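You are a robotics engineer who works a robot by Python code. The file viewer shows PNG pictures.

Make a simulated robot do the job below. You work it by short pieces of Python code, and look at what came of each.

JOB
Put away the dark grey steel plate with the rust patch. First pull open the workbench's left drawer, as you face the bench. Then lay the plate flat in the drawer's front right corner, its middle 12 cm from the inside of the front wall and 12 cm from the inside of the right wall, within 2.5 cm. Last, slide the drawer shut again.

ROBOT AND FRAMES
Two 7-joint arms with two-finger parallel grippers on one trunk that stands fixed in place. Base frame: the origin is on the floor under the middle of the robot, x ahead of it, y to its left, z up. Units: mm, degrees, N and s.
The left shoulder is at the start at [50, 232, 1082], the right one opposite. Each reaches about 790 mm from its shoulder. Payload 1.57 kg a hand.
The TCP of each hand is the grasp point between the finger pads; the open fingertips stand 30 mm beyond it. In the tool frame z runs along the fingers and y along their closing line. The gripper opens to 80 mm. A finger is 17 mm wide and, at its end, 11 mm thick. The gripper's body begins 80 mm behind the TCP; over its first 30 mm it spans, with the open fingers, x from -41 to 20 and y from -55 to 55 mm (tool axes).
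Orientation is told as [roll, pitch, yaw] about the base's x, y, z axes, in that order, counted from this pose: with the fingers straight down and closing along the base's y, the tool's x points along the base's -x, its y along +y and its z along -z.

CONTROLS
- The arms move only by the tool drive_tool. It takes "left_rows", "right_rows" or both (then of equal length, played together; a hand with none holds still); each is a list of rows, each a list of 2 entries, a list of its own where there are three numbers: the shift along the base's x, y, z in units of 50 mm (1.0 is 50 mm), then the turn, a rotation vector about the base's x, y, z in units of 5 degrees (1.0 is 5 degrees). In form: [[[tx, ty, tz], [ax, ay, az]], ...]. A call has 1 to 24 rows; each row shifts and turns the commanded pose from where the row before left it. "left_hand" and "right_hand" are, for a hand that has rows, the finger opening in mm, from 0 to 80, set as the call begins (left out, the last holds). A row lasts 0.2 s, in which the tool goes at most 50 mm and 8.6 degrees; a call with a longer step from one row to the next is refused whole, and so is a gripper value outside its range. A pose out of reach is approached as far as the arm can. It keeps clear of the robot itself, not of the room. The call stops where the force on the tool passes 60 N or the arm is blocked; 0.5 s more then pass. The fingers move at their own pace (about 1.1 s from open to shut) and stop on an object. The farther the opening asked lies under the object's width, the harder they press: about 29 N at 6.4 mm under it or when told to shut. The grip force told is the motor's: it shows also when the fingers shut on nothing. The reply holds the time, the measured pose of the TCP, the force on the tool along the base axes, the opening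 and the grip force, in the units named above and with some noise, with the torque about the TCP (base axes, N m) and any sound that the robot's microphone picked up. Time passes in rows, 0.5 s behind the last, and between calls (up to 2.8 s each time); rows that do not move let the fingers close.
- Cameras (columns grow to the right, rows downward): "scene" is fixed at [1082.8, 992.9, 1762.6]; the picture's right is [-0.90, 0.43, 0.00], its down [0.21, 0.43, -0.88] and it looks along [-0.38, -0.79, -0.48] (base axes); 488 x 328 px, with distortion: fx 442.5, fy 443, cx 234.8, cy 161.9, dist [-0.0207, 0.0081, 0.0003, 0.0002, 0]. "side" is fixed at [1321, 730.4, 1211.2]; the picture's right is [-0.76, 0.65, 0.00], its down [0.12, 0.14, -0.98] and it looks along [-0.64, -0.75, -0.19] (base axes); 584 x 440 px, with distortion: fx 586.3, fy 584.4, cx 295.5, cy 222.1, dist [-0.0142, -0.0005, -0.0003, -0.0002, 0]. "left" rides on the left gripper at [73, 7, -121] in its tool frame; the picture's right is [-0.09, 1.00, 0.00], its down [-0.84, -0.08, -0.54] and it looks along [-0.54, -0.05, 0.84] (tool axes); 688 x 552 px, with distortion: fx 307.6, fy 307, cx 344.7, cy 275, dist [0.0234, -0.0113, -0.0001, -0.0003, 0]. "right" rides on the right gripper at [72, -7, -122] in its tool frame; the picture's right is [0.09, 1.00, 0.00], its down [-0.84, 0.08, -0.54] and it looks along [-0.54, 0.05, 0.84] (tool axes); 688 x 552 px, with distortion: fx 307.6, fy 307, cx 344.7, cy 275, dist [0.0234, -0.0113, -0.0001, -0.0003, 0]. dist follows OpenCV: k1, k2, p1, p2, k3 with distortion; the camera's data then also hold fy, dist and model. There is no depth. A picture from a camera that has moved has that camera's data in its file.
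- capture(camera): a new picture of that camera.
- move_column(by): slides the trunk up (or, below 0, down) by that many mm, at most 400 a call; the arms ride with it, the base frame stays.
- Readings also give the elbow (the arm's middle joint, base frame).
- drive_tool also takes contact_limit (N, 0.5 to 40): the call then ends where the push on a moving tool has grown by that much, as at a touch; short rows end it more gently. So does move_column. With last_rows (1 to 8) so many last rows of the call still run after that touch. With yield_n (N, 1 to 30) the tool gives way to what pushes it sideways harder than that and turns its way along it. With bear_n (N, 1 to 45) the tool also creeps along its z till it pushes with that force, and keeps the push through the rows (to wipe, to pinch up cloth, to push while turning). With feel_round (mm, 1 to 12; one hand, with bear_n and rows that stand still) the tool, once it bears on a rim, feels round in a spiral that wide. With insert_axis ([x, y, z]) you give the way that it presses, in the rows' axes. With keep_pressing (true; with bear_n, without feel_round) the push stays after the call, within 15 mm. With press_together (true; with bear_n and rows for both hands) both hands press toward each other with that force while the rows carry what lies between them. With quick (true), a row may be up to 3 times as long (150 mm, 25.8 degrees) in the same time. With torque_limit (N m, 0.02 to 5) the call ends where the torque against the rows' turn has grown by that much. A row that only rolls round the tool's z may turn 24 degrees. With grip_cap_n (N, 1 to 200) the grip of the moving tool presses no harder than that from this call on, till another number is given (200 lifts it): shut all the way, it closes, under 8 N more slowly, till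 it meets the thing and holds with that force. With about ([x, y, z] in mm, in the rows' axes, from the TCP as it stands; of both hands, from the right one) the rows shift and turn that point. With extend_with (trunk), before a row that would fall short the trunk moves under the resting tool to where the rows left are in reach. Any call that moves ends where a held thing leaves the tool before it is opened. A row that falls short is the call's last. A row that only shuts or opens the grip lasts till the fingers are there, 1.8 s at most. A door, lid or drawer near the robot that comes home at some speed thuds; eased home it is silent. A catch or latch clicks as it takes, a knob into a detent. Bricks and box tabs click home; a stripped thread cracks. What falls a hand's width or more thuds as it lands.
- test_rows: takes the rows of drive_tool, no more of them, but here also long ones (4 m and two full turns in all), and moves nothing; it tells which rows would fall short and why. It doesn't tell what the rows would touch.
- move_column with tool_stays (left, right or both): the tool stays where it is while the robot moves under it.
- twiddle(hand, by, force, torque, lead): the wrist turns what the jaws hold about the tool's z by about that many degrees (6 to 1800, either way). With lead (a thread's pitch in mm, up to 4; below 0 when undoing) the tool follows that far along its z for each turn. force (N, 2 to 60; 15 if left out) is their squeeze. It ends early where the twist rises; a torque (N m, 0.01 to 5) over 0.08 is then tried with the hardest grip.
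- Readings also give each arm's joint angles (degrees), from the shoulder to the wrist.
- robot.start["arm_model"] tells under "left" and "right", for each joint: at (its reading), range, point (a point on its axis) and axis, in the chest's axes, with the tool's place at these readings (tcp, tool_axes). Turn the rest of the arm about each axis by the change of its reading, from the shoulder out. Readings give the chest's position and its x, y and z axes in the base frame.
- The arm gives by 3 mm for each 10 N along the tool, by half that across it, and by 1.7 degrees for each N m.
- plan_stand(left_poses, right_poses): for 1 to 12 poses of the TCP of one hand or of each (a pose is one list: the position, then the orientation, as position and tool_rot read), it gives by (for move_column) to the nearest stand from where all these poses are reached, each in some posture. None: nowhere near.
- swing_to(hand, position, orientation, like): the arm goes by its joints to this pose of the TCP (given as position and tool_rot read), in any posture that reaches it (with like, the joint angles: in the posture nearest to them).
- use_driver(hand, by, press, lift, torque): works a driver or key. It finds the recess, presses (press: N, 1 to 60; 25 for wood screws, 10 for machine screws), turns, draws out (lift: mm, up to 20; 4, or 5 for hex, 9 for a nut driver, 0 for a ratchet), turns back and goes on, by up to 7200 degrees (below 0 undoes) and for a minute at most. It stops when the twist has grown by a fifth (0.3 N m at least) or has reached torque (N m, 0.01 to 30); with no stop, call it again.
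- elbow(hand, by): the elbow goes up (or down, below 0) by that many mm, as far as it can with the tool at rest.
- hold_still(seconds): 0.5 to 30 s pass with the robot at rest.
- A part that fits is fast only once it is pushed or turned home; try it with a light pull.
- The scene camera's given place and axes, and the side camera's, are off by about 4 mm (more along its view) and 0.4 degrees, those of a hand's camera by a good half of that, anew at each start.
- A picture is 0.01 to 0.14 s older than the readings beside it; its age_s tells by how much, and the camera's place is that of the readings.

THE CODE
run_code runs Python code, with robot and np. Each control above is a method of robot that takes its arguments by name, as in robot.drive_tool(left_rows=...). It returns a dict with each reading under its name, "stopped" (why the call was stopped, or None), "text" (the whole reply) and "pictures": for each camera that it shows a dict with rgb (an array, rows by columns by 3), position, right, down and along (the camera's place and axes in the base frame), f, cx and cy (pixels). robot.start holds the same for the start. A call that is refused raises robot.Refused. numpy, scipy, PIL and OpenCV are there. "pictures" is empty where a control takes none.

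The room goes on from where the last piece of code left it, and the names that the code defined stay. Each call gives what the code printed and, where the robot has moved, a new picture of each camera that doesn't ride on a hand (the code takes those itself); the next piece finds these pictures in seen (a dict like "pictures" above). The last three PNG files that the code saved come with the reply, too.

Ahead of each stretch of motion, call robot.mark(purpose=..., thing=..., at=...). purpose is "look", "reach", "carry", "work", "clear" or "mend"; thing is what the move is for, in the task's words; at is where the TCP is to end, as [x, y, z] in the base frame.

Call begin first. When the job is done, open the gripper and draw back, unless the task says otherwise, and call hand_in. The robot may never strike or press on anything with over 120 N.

Request:
begin()

```text
The code runs in /workdir/runs/start0.
time_s: 0.0
left_position: [409.7, -22.1, 1132.7]
left_tool_rot: [0.0, 0.0, 0.0]
left_force: [-0.3, -0.9, -0.1]
left_moment: [-0.02, 0.01, -0.04]
left_gripper_width: 80.1
left_grip_force: 0.0
left_joint angles: [117.1, 0.6, -75.3, 64.2, -70.2, 113.9, -108.6]
left_elbow: [311.4, 216.9, 1221.7]
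right_position: [304.8, -380.5, 1097.0]
right_tool_rot: [0.0, 0.0, 0.0]
right_force: [-0.5, -0.1, 0.5]
right_moment: [0.05, -0.02, 0.02]
right_gripper_width: 80.0
right_grip_force: 0.0
right_joint angles: [4.9, 116.3, 22.9, 108.7, -54.9, 105.2, -152.1]
right_elbow: [57.5, -491.9, 1219.7]
trunk travel left (down, up): [-251.0, 192.0]
chest position: [0.5, 0.8, 1082.1]
chest axes: [[1.0, 0.0, 0.0], [0.0, 1.0, 0.0], [0.0, 0.0, 1.0]]
at 0 s; pictures: scene, side
```

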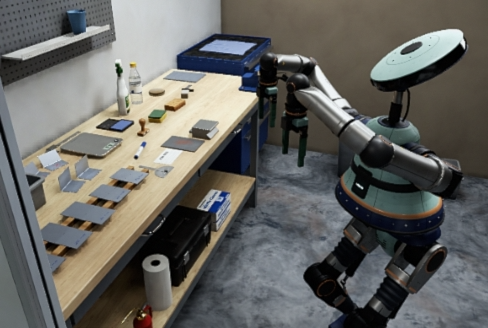

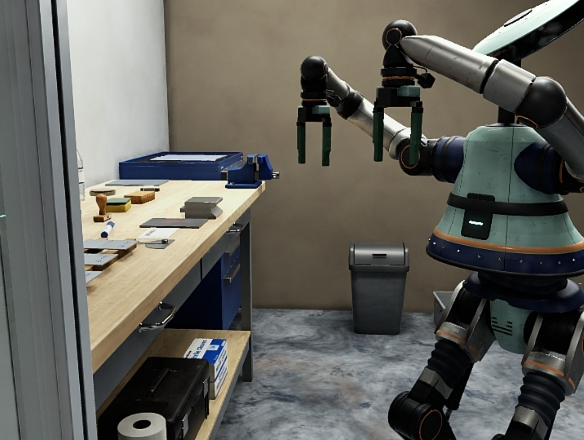

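```python
from PIL import Image
import cv2, json
print(robot.start.keys())
print(robot.start['arm_model'])
pics={}
for c in ['scene','side','left','right']:
    r=robot.capture(camera=c)
    p=r['pictures'][c]; pics[c]=p
    print(c,{k:v for k,v in p.items() if k!='rgb'})
def save(p,name,s=2,box=None):
    a=p['rgb'] if isinstance(p,dict) else p
    im=Image.fromarray(a.astype(np.uint8))
    if box: im=im.crop(box)
    im=im.resize((int(im.width*s),int(im.height*s)),Image.BICUBIC); im.save(name)
save(pics['left'],'l.png',1.5);save(pics['right'],'r.png',1.5);save(pics['scene'],'sc.png',3)
```

```text
dict_keys(['stopped', 'text', 'time_s', 'left_position', 'left_tool_rot', 'left_force', 'left_moment', 'left_gripper_width', 'left_grip_force', 'left_joint angles', 'left_elbow', 'right_position', 'right_tool_rot', 'right_force', 'right_moment', 'right_gripper_width', 'right_grip_force', 'right_joint angles', 'right_elbow', 'trunk travel left (down, up)', 'chest position', 'chest axes', 'pictures', 'arm_model'])
{'left': {'at': [117.13, 0.62, -75.34, 64.23, -70.17, 113.9, -108.59], 'range': [[-66.0, 170.0], [-23.0, 147.0], [-147.0, 147.0], [2.0, 144.0], [-164.0, 164.0], [-115.0, 115.0], [-172.0, 172.0]], 'point': [[50.0, 167.7, 0.0], [50.0, 232.1, 0.0], [128.6, 233.0, 40.3], [310.0, 215.9, 138.9], [353.5, 145.5, 182.0], [410.0, -22.4, 260.6], [410.0, -22.4, 205.6]], 'axis': [[0.0, -1.0, 0.0], [-0.4559, 0.0, 0.89], [-0.89, -0.0109, -0.4559], [0.4435, -0.253, -0.8598], [-0.2915, 0.8664, -0.4054], [0.9477, 0.319, 0.0005], [-0.0005, 0.0001, 1.0]], 'slides': [False, False, False, False, False, False, False], 'tcp': [410.1, -22.4, 50.6], 'tool_axes': [[-1.0, -0.0002, -0.0005], [-0.0002, 1.0, -0.0001], [0.0005, -0.0001, -1.0]]}, 'right': {'at': [4.88, 116.27, 22.95, 108.71, -54.92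, 105.23, -152.14], 'range': [[-66.0, 170.0], [-23.0, 147.0], [-147.0, 147.0], [2.0, 144.0], [-164.0, 164.0], [-115.0, 115.0], [-172.0, 172.0]], 'point': [[50.0, -167.7, 0.0], [50.0, -232.1, 0.0], [46.7, -311.3, 39.0], [56.7, -492.7, 138.4], [139.4, -467.5, 173.4], [304.7, -380.0, 224.4], [304.7, -380.0, 169.4]], 'axis': [[0.0, -1.0, 0.0], [-0.9964, 0.0, -0.0851], [-0.0377, -0.8967, 0.441], [-0.4587, 0.4076, 0.7896], [0.8529, 0.4511, 0.2627], [-0.4675, 0.884, 0.0], [0.0001, 0.0, -1.0]], 'slides': [False, False, False, False, False, False, False], 'tcp': [304.7, -380.0, 14.4], 'tool_axes': [[-1.0, -0.0002, -0.0001], [-0.0002, 1.0, 0.0], [0.0001, 0.0, -1.0]]}}
scene {'position': array([1082.8,  992.9, 1762.6]), 'right': array([-0.9029,  0.4298,  0.    ]), 'down': array([ 0.206 ,  0.4327, -0.8777]), 'along': array([-0.3773, -0.7925, -0.4792]), 'f': 442.5, 'cx': 234.8, 'cy': 161.9, 'fy': 443.0, 'dist': array([-0.0207,  0.0081,  0.0003,  0.0002,  0.    ]), 'model': 'radial', 'age_s': 0.024}
side {'position': array([1321. ,  730.4, 1211.2]), 'right': array([-0.759 ,  0.6511,  0.    ]), 'down': array([ 0.1223,  0.1426, -0.9822]), 'along': array([-0.6395, -0.7455, -0.1879]), 'f': 586.3, 'cx': 295.5, 'cy': 222.1, 'fy': 584.4, 'dist': array([-0.0142, -0.0005, -0.0003, -0.0002,  0.    ]), 'model': 'radial', 'age_s': 0.038}
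left {'position': array([ 339. ,  -15.7, 1253.5]), 'right': array([ 0.0906,  0.9959, -0.0011]), 'down': array([ 0.8372, -0.0756,  0.5417]), 'along': array([ 0.5394, -0.0499, -0.8406]), 'f': 307.6, 'cx': 344.7, 'cy': 275.0, 'fy': 307.0, 'dist': array([ 0.0234, -0.0113, -0.0001, -0.0003,  0.    ]), 'model': 'radial', 'age_s': 0.04}
right {'position': array([ 233. , -386.4, 1217.1]), 'right': array([-9.170e-02,  9.958e-01,  1.000e-04]), 'down': array([0.8362, 0.0769, 0.5432]), 'along': array([ 0.5408,  0.0499, -0.8396]), 'f': 307.6, 'cx': 344.7, 'cy': 275.0, 'fy': 307.0, 'dist': array([ 0.0234, -0.0113, -0.0001, -0.0003,  0.    ]), 'model': 'radial', 'age_s': 0.023}
at 0 s; pictures: l.png, r.png, sc.png
```

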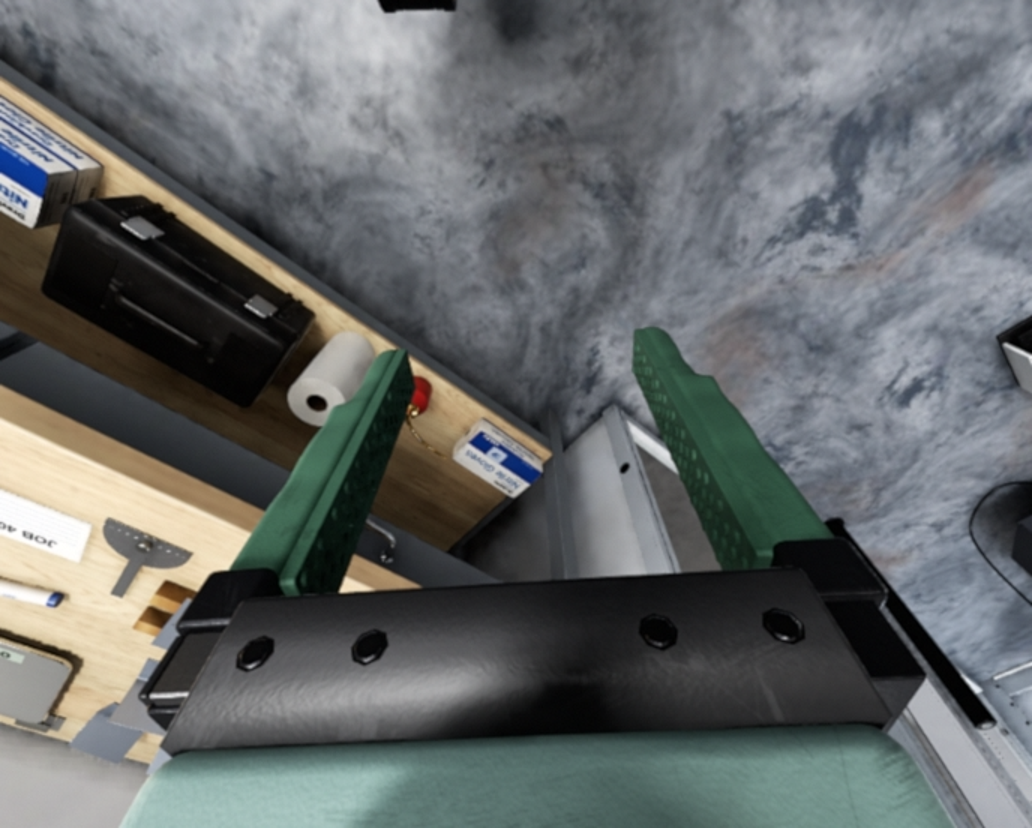

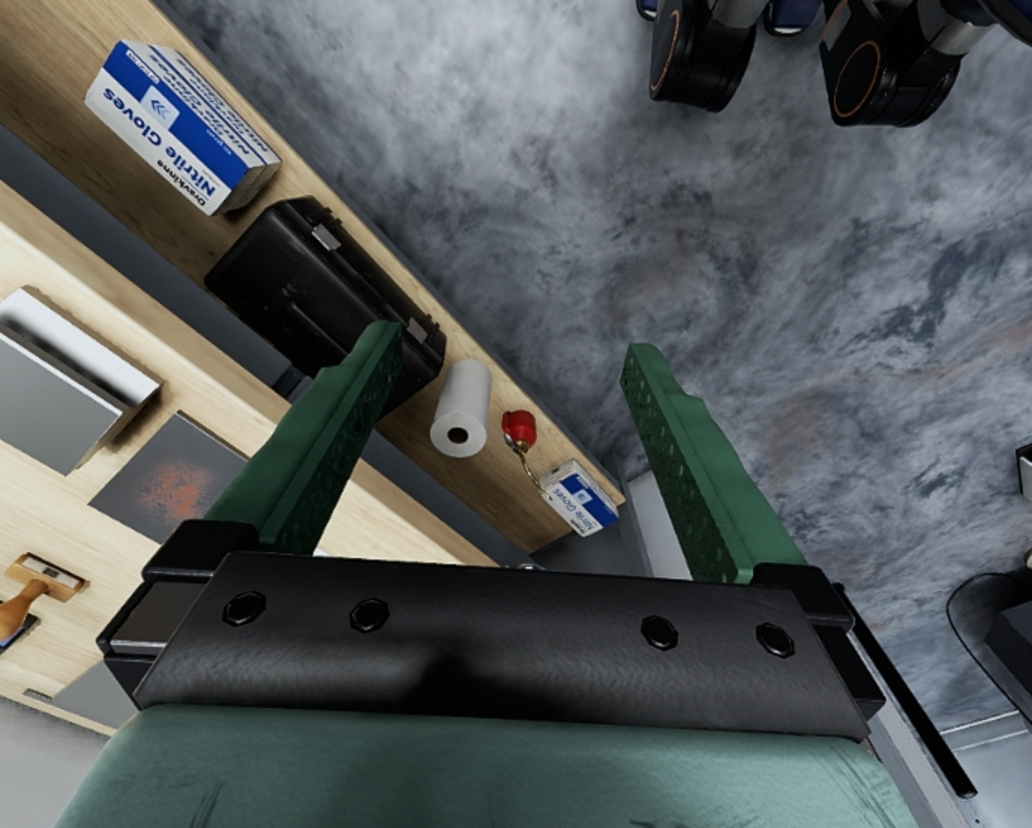

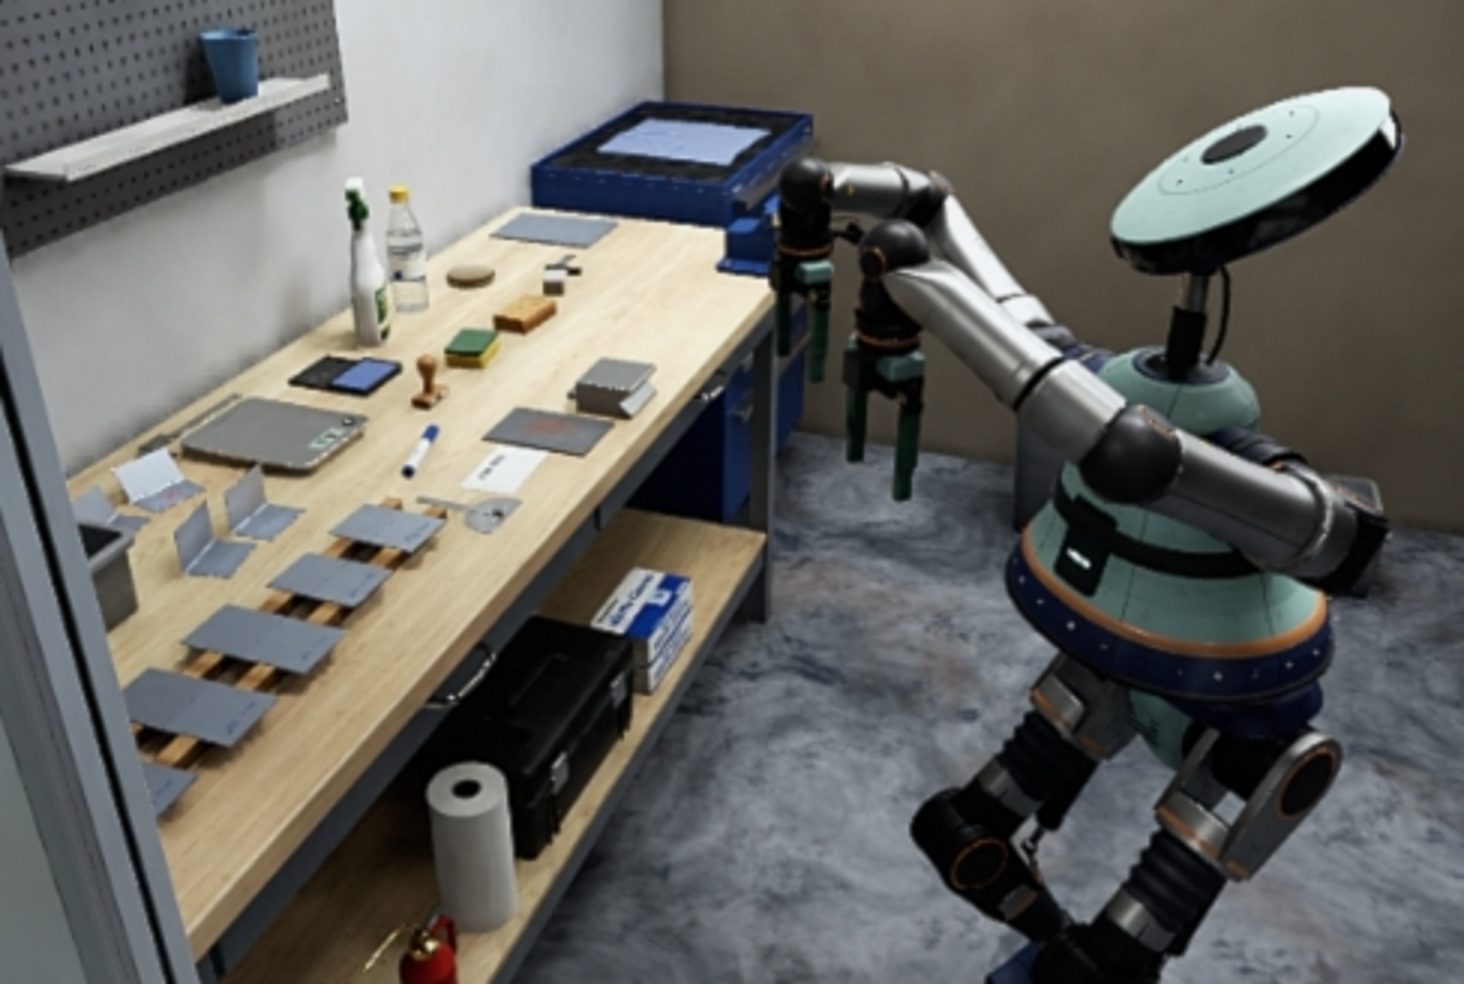

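```python
def ray(p,u,v):
    K=np.array([[p['f'],0,p['cx']],[0,p.get('fy',p['f']),p['cy']],[0,0,1]])
    xy=cv2.undistortPoints(np.array([[[u,v]]],float),K,np.array(p['dist']))[0,0]
    d=np.array(p['right'])*xy[0]+np.array(p['down'])*xy[1]+np.array(p['along'])
    return np.array(p['position'],float),d/np.linalg.norm(d)
def onz(p,u,v,z):
    o,d=ray(p,u,v); return o+d*(z-o[2])/d[2]
def proj(p,X):
    X=np.atleast_2d(np.array(X,float))-np.array(p['position'])
    c=np.stack([X@np.array(p['right']),X@np.array(p['down']),X@np.array(p['along'])],1)
    K=np.array([[p['f'],0,p['cx']],[0,p.get('fy',p['f']),p['cy']],[0,0,1]])
    return cv2.projectPoints(c,np.zeros(3),np.zeros(3),K,np.array(p['dist']))[0][:,0]
def tri(*obs):
    A=np.zeros((3,3));b=np.zeros(3);rs=[]
    for p,u,v in obs:
        o,d=ray(p,u,v);M=np.eye(3)-np.outer(d,d);A+=M;b+=M@o;rs.append((o,M))
    X=np.linalg.solve(A,b)
    return X,[round(float(np.linalg.norm(M@(X-o))),1) for o,M in rs]
from PIL import ImageDraw
def zoom(p,name,box,s=6,step=10,pts=None,gam=1.0):
    a=p['rgb'] if isinstance(p,dict) else p
    a=(255*(a/255.)**gam)
    im=Image.fromarray(a.astype(np.uint8)).crop(box)
    im=im.resize((int(im.width*s),int(im.height*s)),Image.BICUBIC)
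    d=ImageDraw.Draw(im)
    for u in range((box[0]//step+1)*step,box[2],step):
        x=(u-box[0]+.5)*s; d.line([x,0,x,8],fill=(255,255,0)); d.text((x-8,9),str(u),fill=(255,0,0))
    for v in range((box[1]//step+1)*step,box[3],step):
        y=(v-box[1]+.5)*s; d.line([0,y,8,y],fill=(255,255,0)); d.text((9,y-5),str(v),fill=(255,0,0))
    if pts is not None:
        for u,v in pts:
            x=(u-box[0]+.5)*s;y=(v-box[1]+.5)*s
            d.ellipse([x-2,y-2,x+2,y+2],outline=(255,0,255))
    im.save(name)
def avg(c,n=8):
    ps=[robot.capture(camera=c)['pictures'][c] for i in range(n)]
    p=dict(ps[-1]); p['rgb']=np.mean([q['rgb'].astype(float) for q in ps],0)
    for k in ['position','right','down','along']: p[k]=np.mean([q[k] for q in ps],0)
    return p
P0={c:avg(c) for c in ['scene','side','left','right']}
zoom(P0['scene'],'a.png',(130,100,260,190),9)
zoom(P0['side'],'b.png',(110,170,270,290),8)
zoom(P0['side'],'c.png',(80,230,260,400),6,gam=0.6)
```

```text
at 0 s; pictures: a.png, b.png, c.png
```

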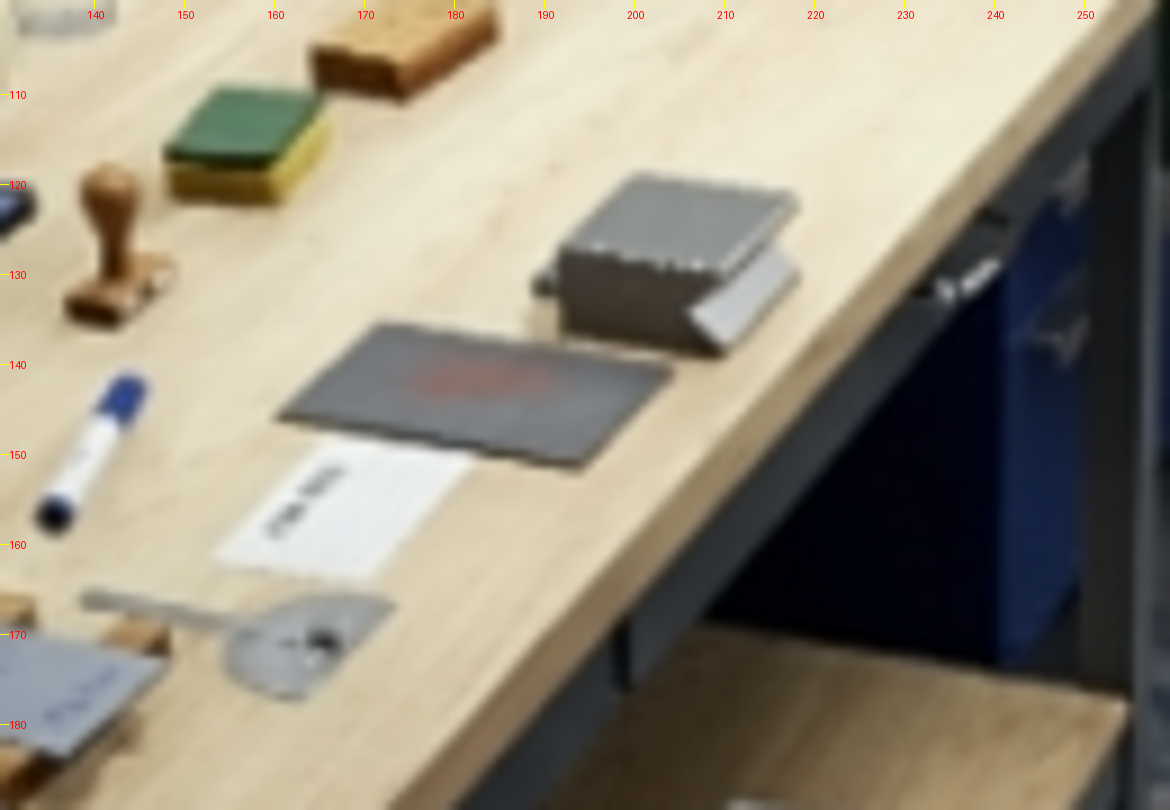

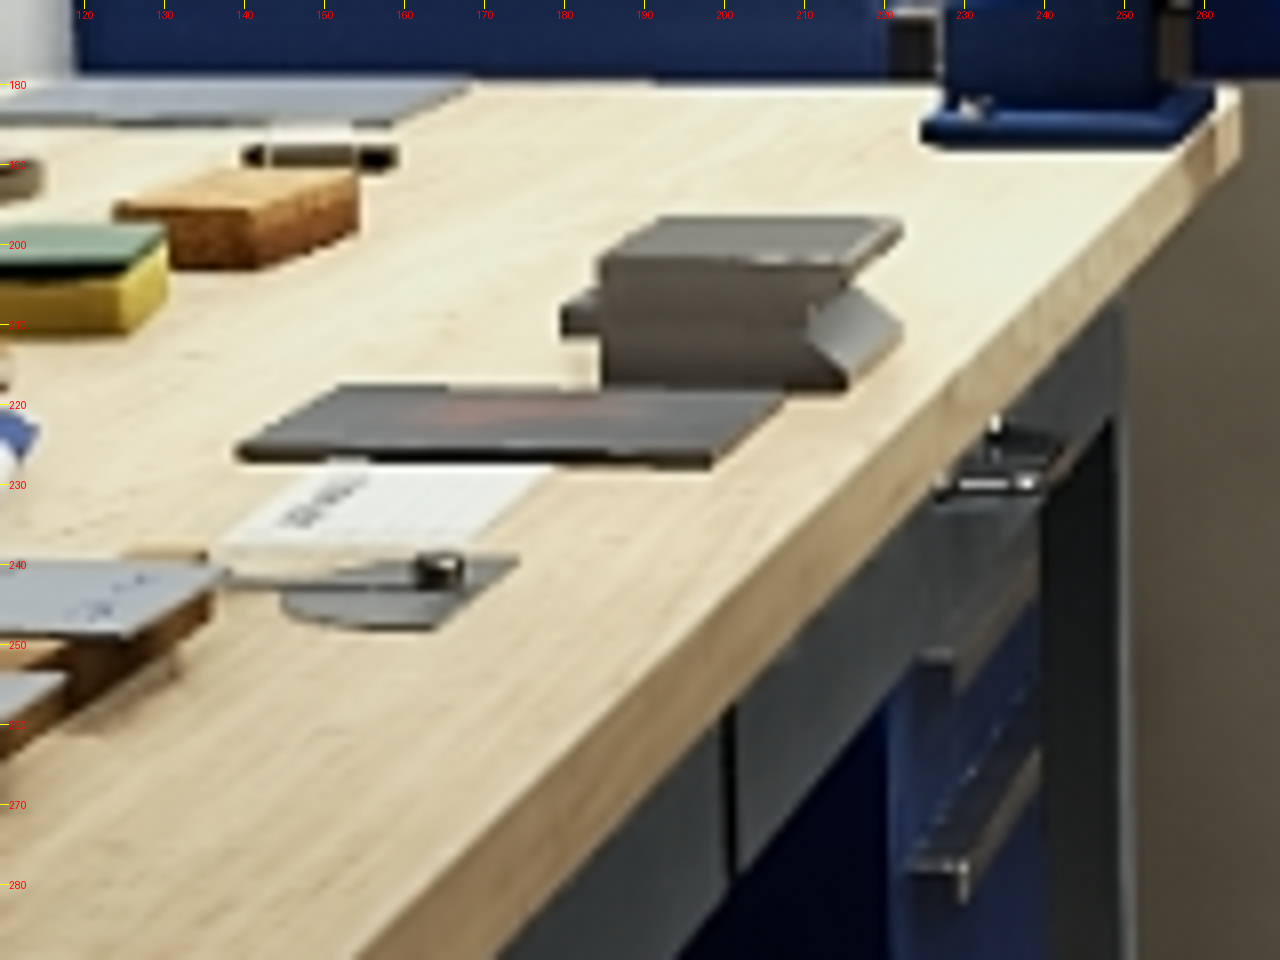

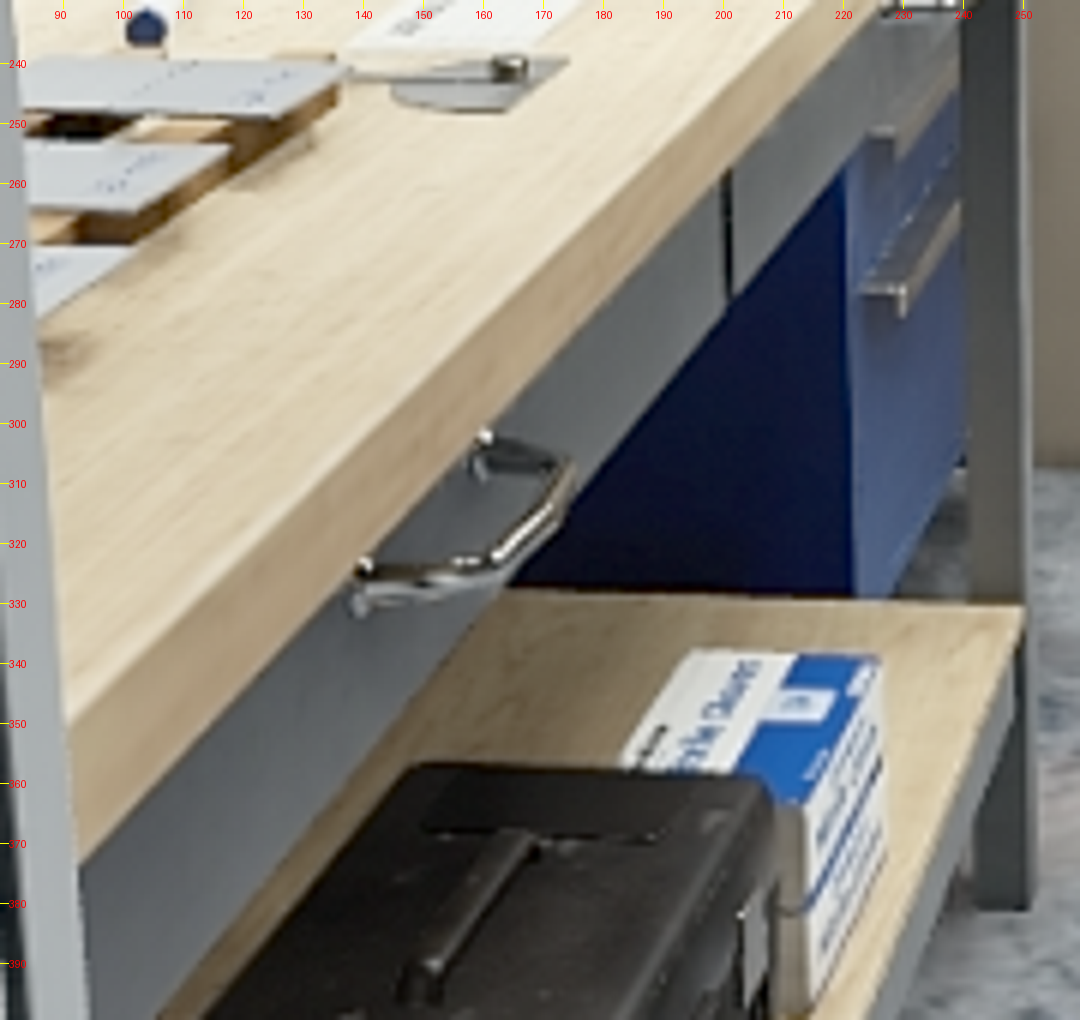

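```python
zoom(P0['right'],'a.png',(0,170,260,420),5,step=20)
zoom(P0['left'],'b.png',(0,200,320,520),4,step=20)
zoom(P0['scene'],'c.png',(50,160,220,328),7,gam=0.6)
```

```text
at 0 s; pictures: a.png, b.png, c.png
```

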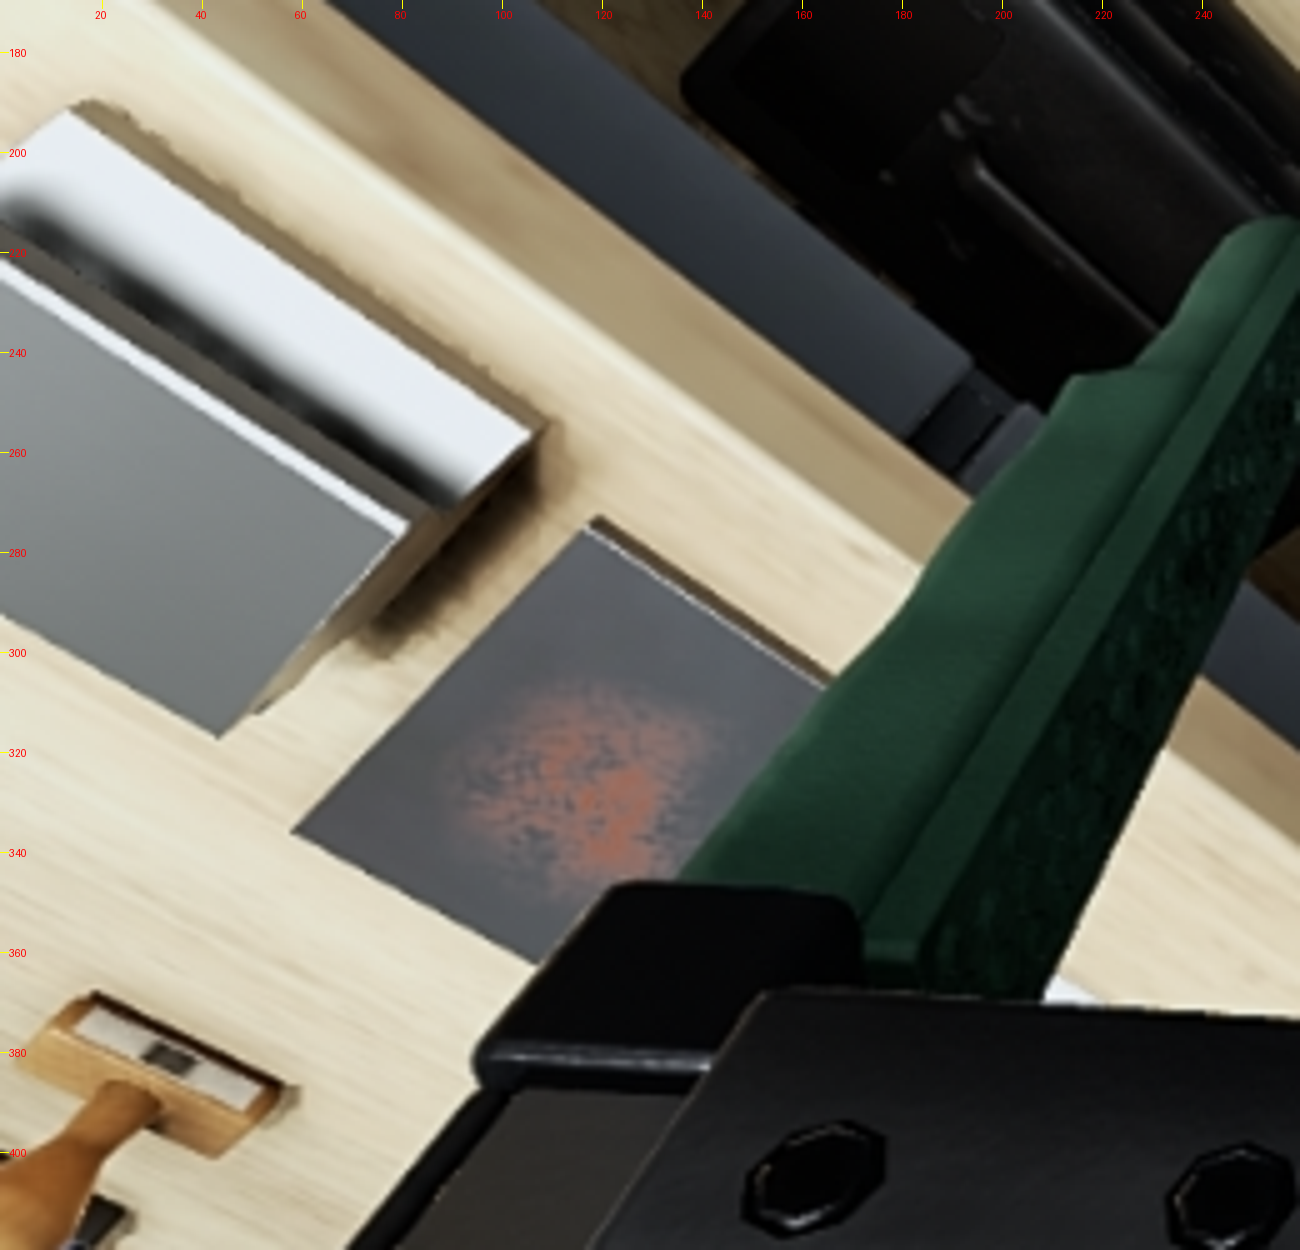

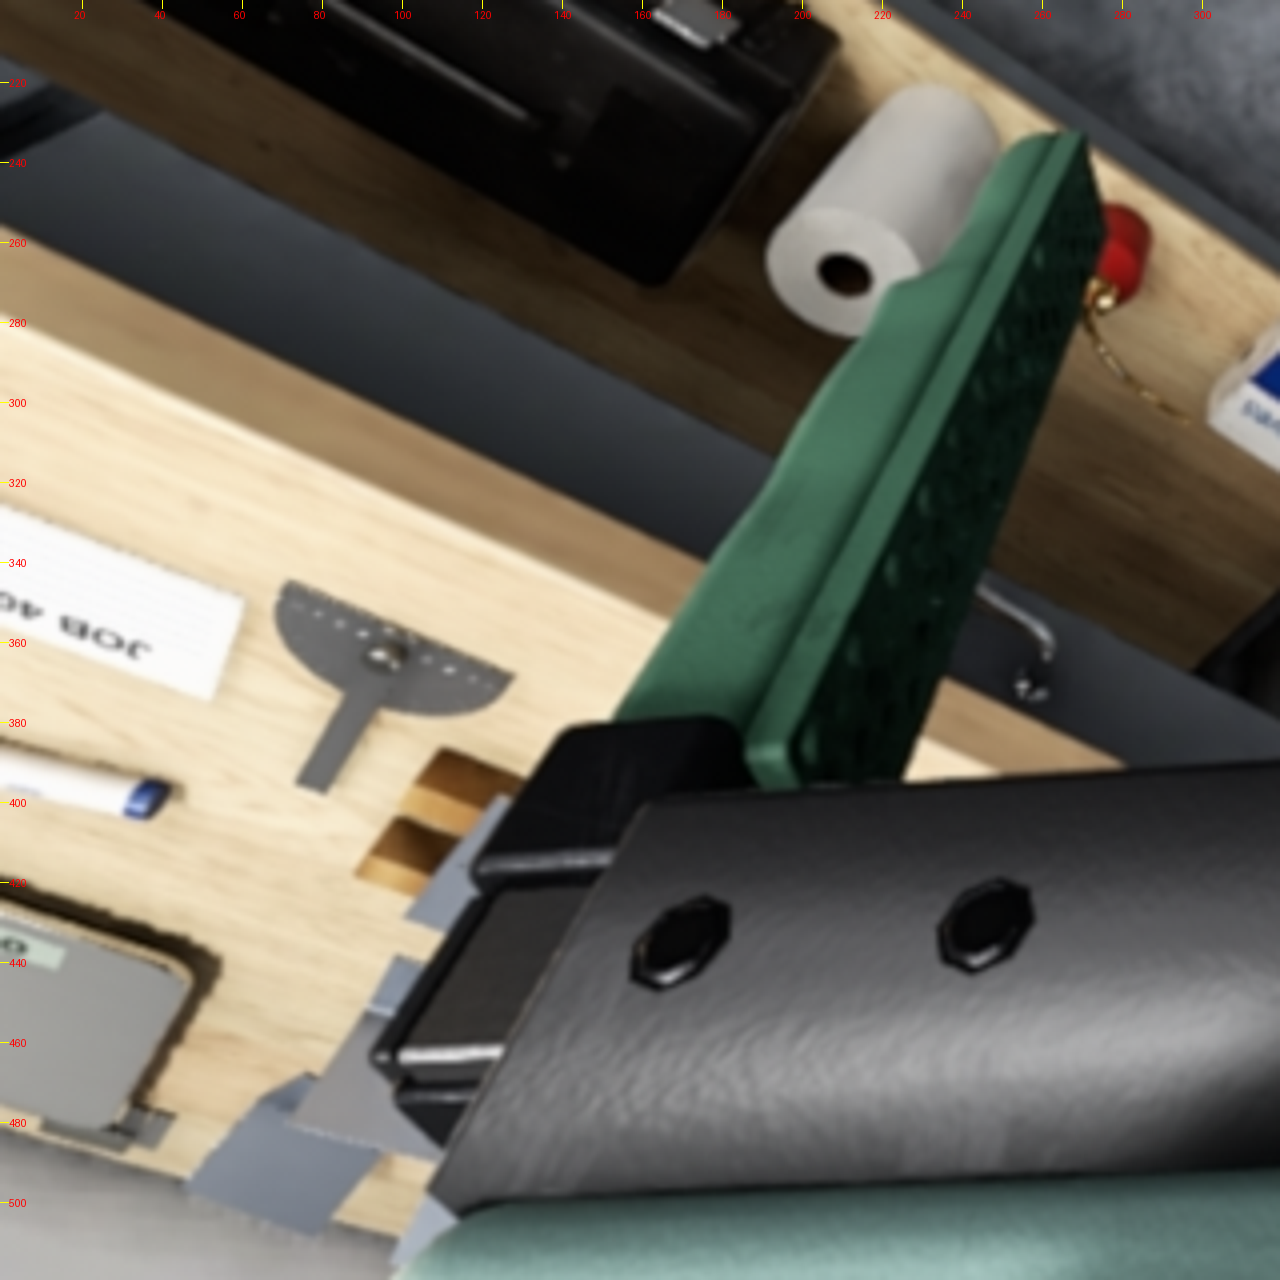

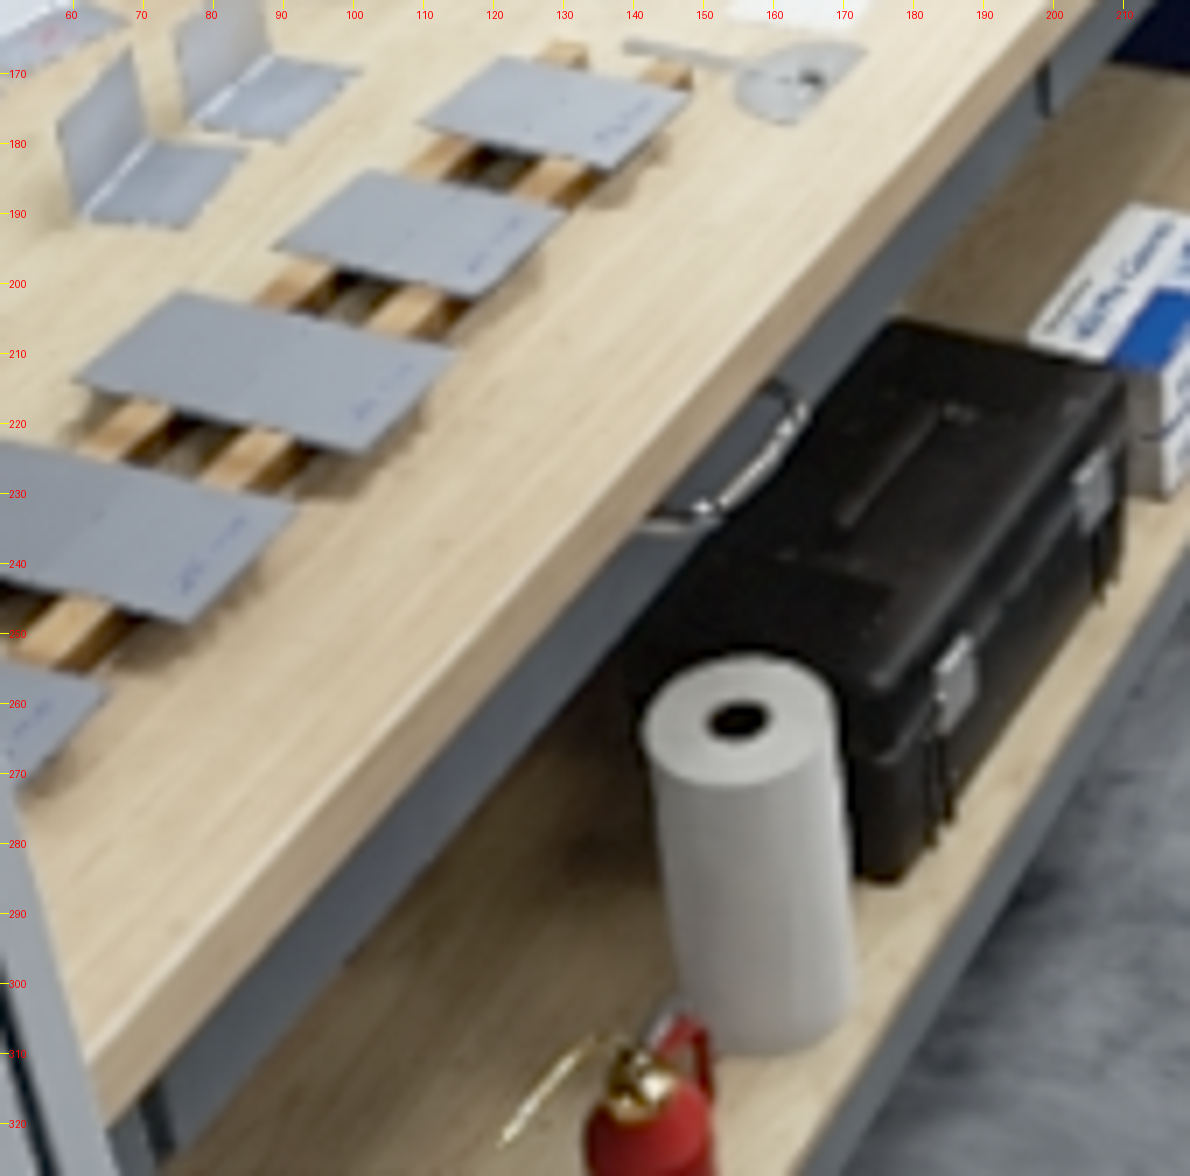

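```python
S,D,L,R=P0['scene'],P0['side'],P0['left'],P0['right']
np.set_printoptions(precision=1,suppress=True)
print('BR',tri((S,171.3,135.4),(D,151.7,217.5),(R,57.7,335.8)))
print('FR',tri((S,204.3,140.4),(D,207.8,218.5),(R,116.3,275.3)))
print('FL',tri((S,193.7,151.2),(D,198.3,226.3)))
print('BL',tri((S,160,145.6),(D,139,225.3)))
print('card FL',tri((S,170.7,163.9),(D,167,238.2),(L,60.3,349)))
print('card BL',tri((S,153,161.3),(D,136,237.6),(L,52.5,374.3)))
print('protr R',tri((S,173.3,166.3),(D,174.5,239.2),(L,71.3,344.3)))
print('protr L',tri((S,162.8,177.3),(D,163.8,248),(L,128,368.3)))
print('roll',tri((S,154.8,262.4),(L,210.6,268),(R,304.6,290),(D,142,423)))
print('handle L foot',tri((D,139,327),(L,257,371)))
print('handle L corner',tri((D,161.5,324.5),(L,260.5,358),(S,150.5,233.3)))
print('handle R corner',tri((D,173.5,308),(S,164,218)))
print('right drawer lower-left',tri((D,201.5,279),(S,199.5,176),(R,193.8,242)))
print('left drawer lower-right',tri((D,200,281),(S,197.8,176.5),(R,206,250),(L,26,227.5)))
print('vblock',tri((S,191.5,127),(D,184.5,201.5),(R,43.3,317.3)))
```

```text
BR (array([ 570.4, -753. ,  912.3]), [5.1, 7.4, 8.4])
FR (array([ 457.5, -640. ,  914. ]), [5.2, 7.0, 5.8])
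FL (array([ 527.4, -583.6,  908.6]), [3.2, 3.2])
BL (array([ 641. , -695.2,  909.1]), [3.5, 3.5])
card FL (array([ 659.9, -499. ,  911.2]), [8.9, 7.2, 7.4])
card BL (array([ 716.5, -547.7,  911.8]), [8.5, 6.5, 8.4])
protr R (array([ 653.7, -477.6,  910.4]), [6.9, 5.7, 7.7])
protr L (array([ 715.3, -415.7,  909.8]), [6.1, 5.3, 7.0])
roll (array([ 771.4, -454.4,  487. ]), [3.2, 6.1, 4.4, 6.0])
handle L foot (array([ 860.7, -256.8,  805.2]), [3.6, 3.6])
handle L corner (array([ 820.5, -240.9,  806.9]), [3.8, 5.3, 3.3])
handle R corner (array([ 747.6, -327.3,  799.6]), [3.8, 3.8])
right drawer lower-left (array([ 493.8, -622.4,  751.4]), [7.4, 5.7, 5.4])
left drawer lower-right (array([ 509.9, -601.7,  753.9]), [8.7, 13.3, 6.8, 9.7])
vblock (array([ 491.9, -703.6,  957.4]), [6.7, 7.5, 7.2])
at 0 s; pictures: none, as the robot has not moved
```

```python
zoom(S,'a.png',(245,80,325,180),10)
zoom(D,'b.png',(280,90,440,190),8)
zoom(R,'c.png',(200,200,460,400),5,step=20)
```

```text
at 0 s; pictures: a.png, b.png, c.png
```

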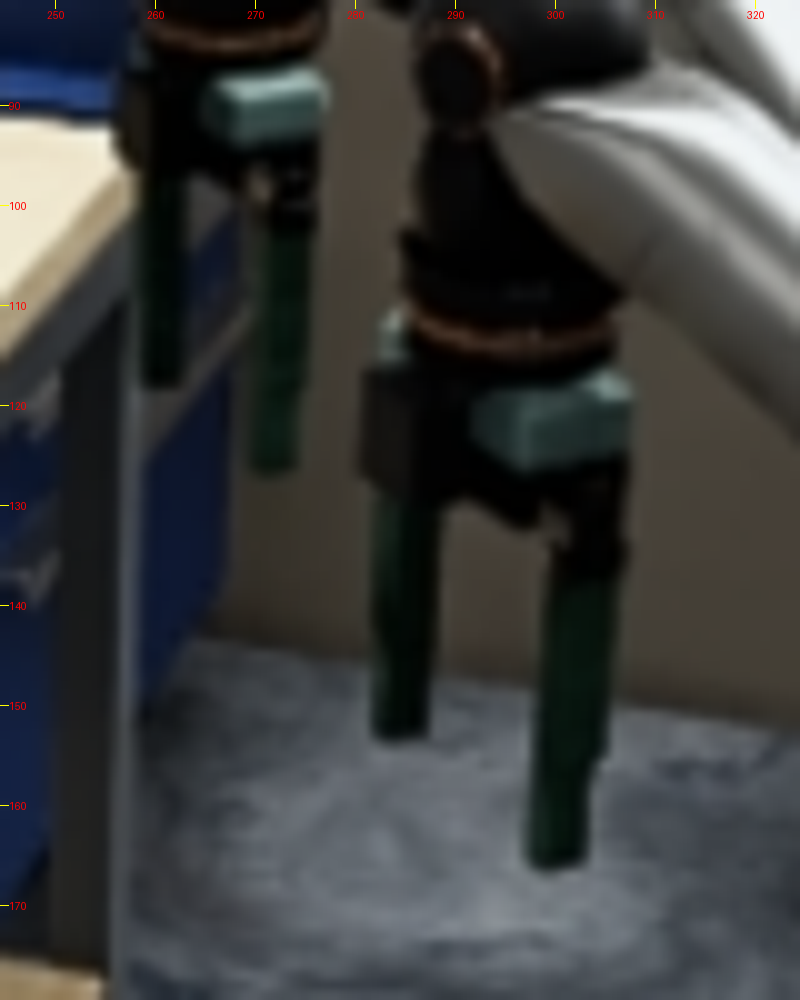

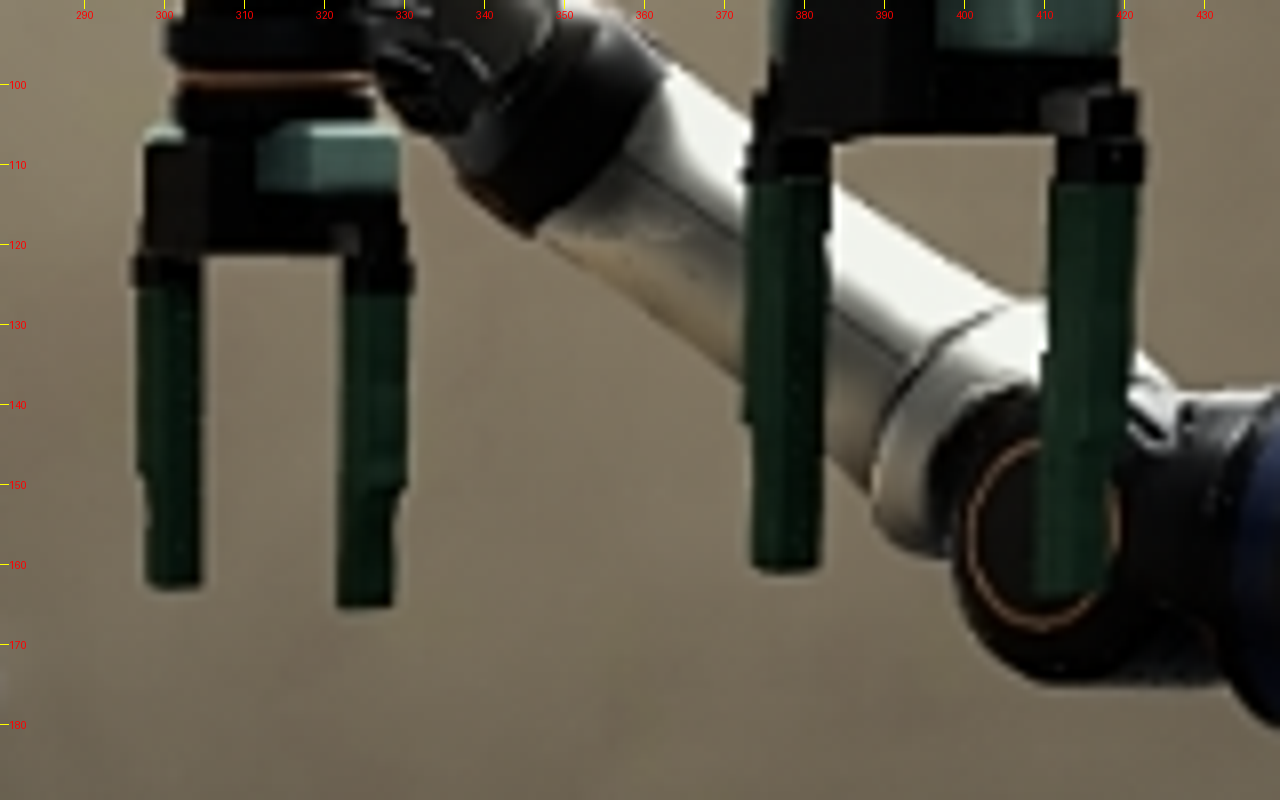

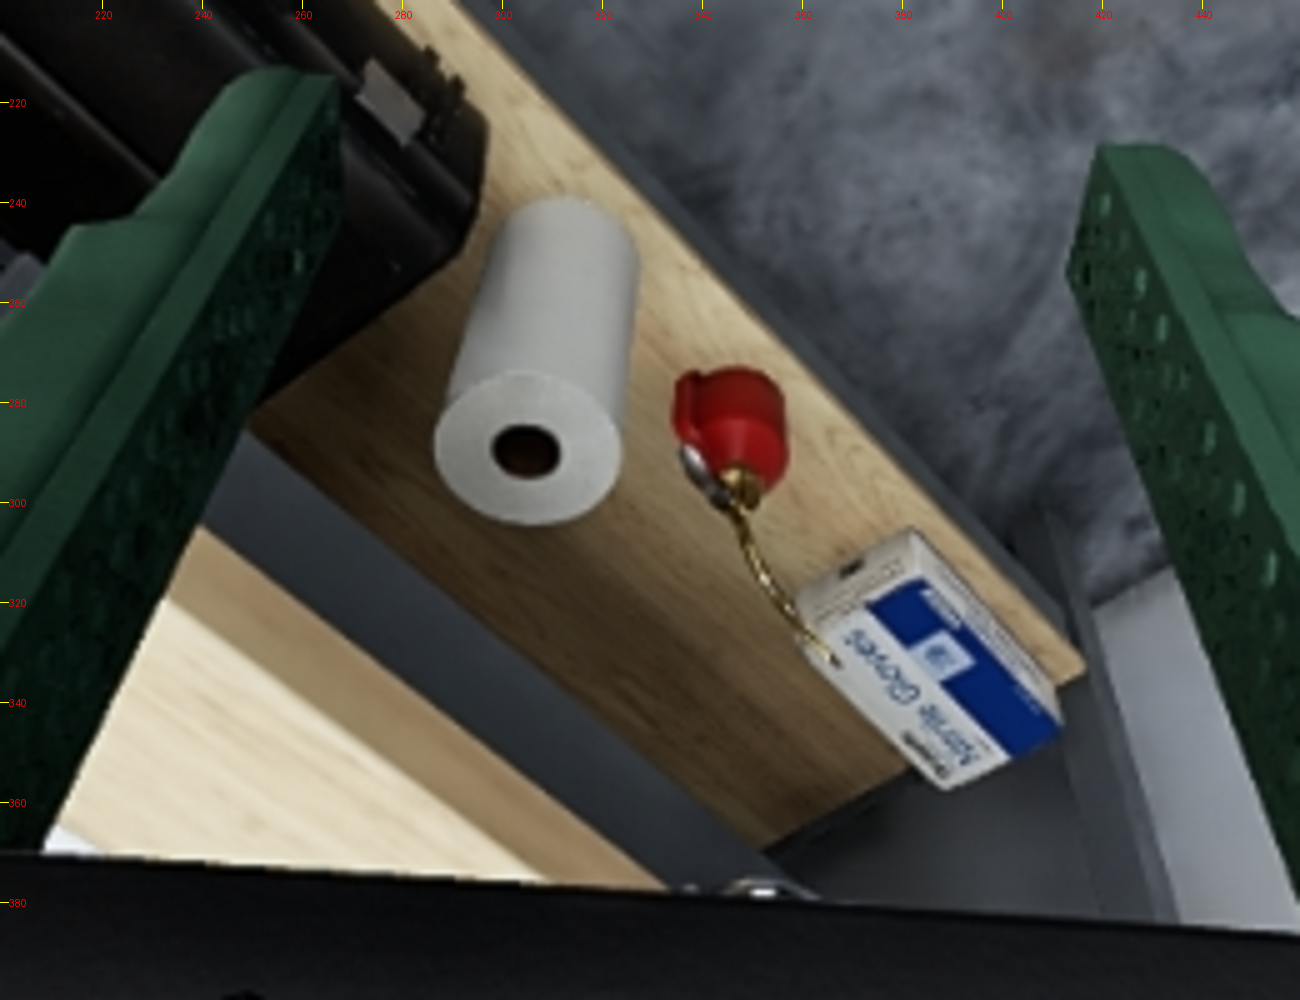

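```python
from scipy.spatial.transform import Rotation as Rot
from scipy.optimize import least_squares
def corr(p,c):
    q=dict(p); M=np.stack([p['right'],p['down'],p['along']],1)
    q['position']=np.array(p['position'])+M@c[:3]
    M2=M@Rot.from_rotvec(np.radians(c[3:])).as_matrix()
    q['right'],q['down'],q['along']=M2.T
    return q
for c in P0: P0[c]['cam']=c
obs={
'BR':[(S,171.3,135.4),(D,151.7,217.5),(R,57.7,335.8)],
'FR':[(S,204.3,140.4),(D,207.8,218.5),(R,116.3,275.3)],
'FL':[(S,193.7,151.0),(D,198.3,226.3)],
'BL':[(S,160,145.5),(D,139,225.3)],
'cFL':[(S,170.7,163.9),(D,167,238.2),(L,60.3,349)],
'cBL':[(S,153,161.3),(D,136,237.6),(L,52.5,374.3)],
'pR':[(S,173.3,166.3),(D,174.5,239.2),(L,71.3,344.3)],
'pL':[(S,162.8,177.3),(D,163.8,248),(L,128,368.3)],
'roll':[(S,154.8,262.4),(L,210.3,267.8),(R,304.6,289.8),(D,142,423)],
'hLf':[(D,139,327),(L,257,371)],
'hLc':[(D,161.5,324.5),(L,260.5,358),(S,150.5,233.3)],
'hRc':[(D,173.5,308),(S,164,218)],
'rd':[(D,201.5,279),(S,199.5,176),(R,193.8,242)],
'vb':[(S,191.5,127),(D,184.5,201.5),(R,43.3,317.3)],
'vbF':[(S,210.2,138.3),(D,215.3,216.5),(R,106,256.5)],
'spout':[(S,121,323),(L,296,305),(R,367,332.5)],
}
lp=np.array([409.9,-22.1,1132.7]);rp=np.array([304.9,-380.1,1096.8])
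known=[(lp+[0,-45.5,-30],[(S,284.6,153.0),(D,377.8,160.8)]),(lp+[0,45.5,-30],[(S,300.2,165.8),(D,413,164.2)]),
(rp+[0,-45.5,-30],[(S,260.4,117.8),(D,301.3,162.9)]),(rp+[0,45.5,-30],[(S,271.7,126.5),(D,325.2,165.2)]),
(rp+[0,-40,-30],[(R,267.7,228)]),(rp+[0,40,-30],[(R,415.8,241.5)])]
cams=['scene','side','left','right']
def BA(obs,known):
    names=list(obs); X0=np.array([tri(*obs[n])[0] for n in names])
    def res(x):
        C={c:x[6*i:6*i+6] for i,c in enumerate(cams)}; X=x[24:].reshape(-1,3); r=[]
        for c in cams:
            s=np.array([4,4,6,.4,.4,.4])*(1 if c in('scene','side') else .55); r+=list(C[c]/s)
        for n,Xn in zip(names,X):
            for p,u,v in obs[n]: r+=list((proj(corr(p,C[p['cam']]),Xn)[0]-[u,v])/(1.2 if n[0]=='h' else .5))
        for Xn,o in known:
            for p,u,v in o: r+=list((proj(corr(p,C[p['cam']]),Xn)[0]-[u,v])/(.4 if p['cam'] in('scene','side') else 1.5))
        return np.array(r)
    s=least_squares(res,np.r_[np.zeros(24),X0.ravel()],loss='soft_l1')
    print('rms',np.sqrt(np.mean(s.fun**2)))
    return {c:s.x[6*i:6*i+6] for i,c in enumerate(cams)},dict(zip(names,s.x[24:].reshape(-1,3)))
C,X=BA(obs,known)
np.set_printoptions(precision=2,suppress=True)
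print(C)
np.set_printoptions(precision=1,suppress=True)
Sc,Dc,Lc,Rc=[corr(P0[c],C[c]) for c in cams]
zt=np.mean([X[n][2] for n in ['cFL','cBL','pR','pL']])
E=np.array([onz(Rc,60,189.5,zt),onz(Rc,180,281,zt),onz(Rc,233,320,zt),onz(Rc,307,376,zt),onz(Lc,0,280,zt),onz(Lc,165,354,zt),onz(Lc,230,383.5,zt),onz(Sc,63,311,zt),onz(Sc,254,100,zt),onz(Dc,91,350.5,zt)])
print(E)
u,s,vt=np.linalg.svd(E[:,:2]-E[:,:2].mean(0));print(np.degrees(np.arctan2(vt[0,1],vt[0,0])))
lv=np.r_[vt[0]*np.sign(vt[0,0]),0];fv=np.array([lv[1],-lv[0],0]);B=np.stack([fv,lv,[0,0,1]],1)
print(E@B)
for n in X: print(n,X[n],X[n]@B)
```

```text
rms 0.39836508220092853
{'scene': array([-1.37,  3.74,  3.55, -0.26, -0.21, -0.19]), 'side': array([ 0.79,  0.44, -7.62, -0.35,  0.1 , -0.07]), 'left': array([ 0.02, -0.26, -4.51,  0.03,  0.  , -0.02]), 'right': array([ 1.07,  0.5 , -0.96, -0.08, -0.12, -0.12])}
[[ 360.2 -668.9  901.8]
 [ 465.3 -569.2  901.8]
 [ 523.9 -510.9  901.8]
 [ 629.6 -408.3  901.8]
 [ 530.  -508.6  901.8]
 [ 691.  -342.5  901.8]
 [ 773.5 -258.9  901.8]
 [1137.6  101.9  901.8]
 [  37.2 -989.8  901.8]
 [1062.6   26.9  901.8]]
44.81166872998415
[[ 728.4 -215.9  901.8]
 [ 731.7  -71.1  901.8]
 [ 731.6   11.6  901.8]
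 [ 733.4  158.9  901.8]
 [ 734.3   17.5  901.8]
 [ 730.   248.8  901.8]
 [ 728.9  366.3  901.8]
 [ 729.5  878.8  901.8]
 [ 728.4 -671.2  901.8]
 [ 729.8  772.8  901.8]]
BR [ 575.  -754.9  902.6] [ 940.8 -124.1  902.6]
FR [ 462.  -642.   904.3] [ 781.1 -124.7  904.3]
FL [ 540.2 -564.2  904.7] [781.  -14.4 904.7]
BL [ 653.4 -673.4  905.1] [938.2 -11.  905.1]
cFL [ 663.9 -503.5  901.9] [825.1 116.1 901.9]
cBL [ 720.3 -551.6  902.6] [899.  122.2 902.6]
pR [ 656.5 -481.3  901.3] [804.1 126.5 901.3]
pL [ 718.8 -418.3  901.5] [803.3 215.1 901.5]
roll [ 776.  -456.3  476.2] [870.7 228.9 476.2]
hLf [ 862.9 -257.4  799.4] [790.8 430.7 799.4]
hLc [ 824.5 -240.7  799.1] [751.8 415.3 799.1]
hRc [ 758.1 -311.   798.1] [754.9 318.6 798.1]
rd [ 498.8 -623.8  739.8] [794.1 -85.8 739.8]
vb [ 496.7 -705.7  948.3] [ 850.7 -145.   948.3]
vbF [ 434.8 -644.1  906.5] [ 763.4 -145.4  906.5]
spout [ 976.3 -241.   425.7] [859.  522.7 425.7]
at 0 s; pictures: none, as the robot has not moved
```

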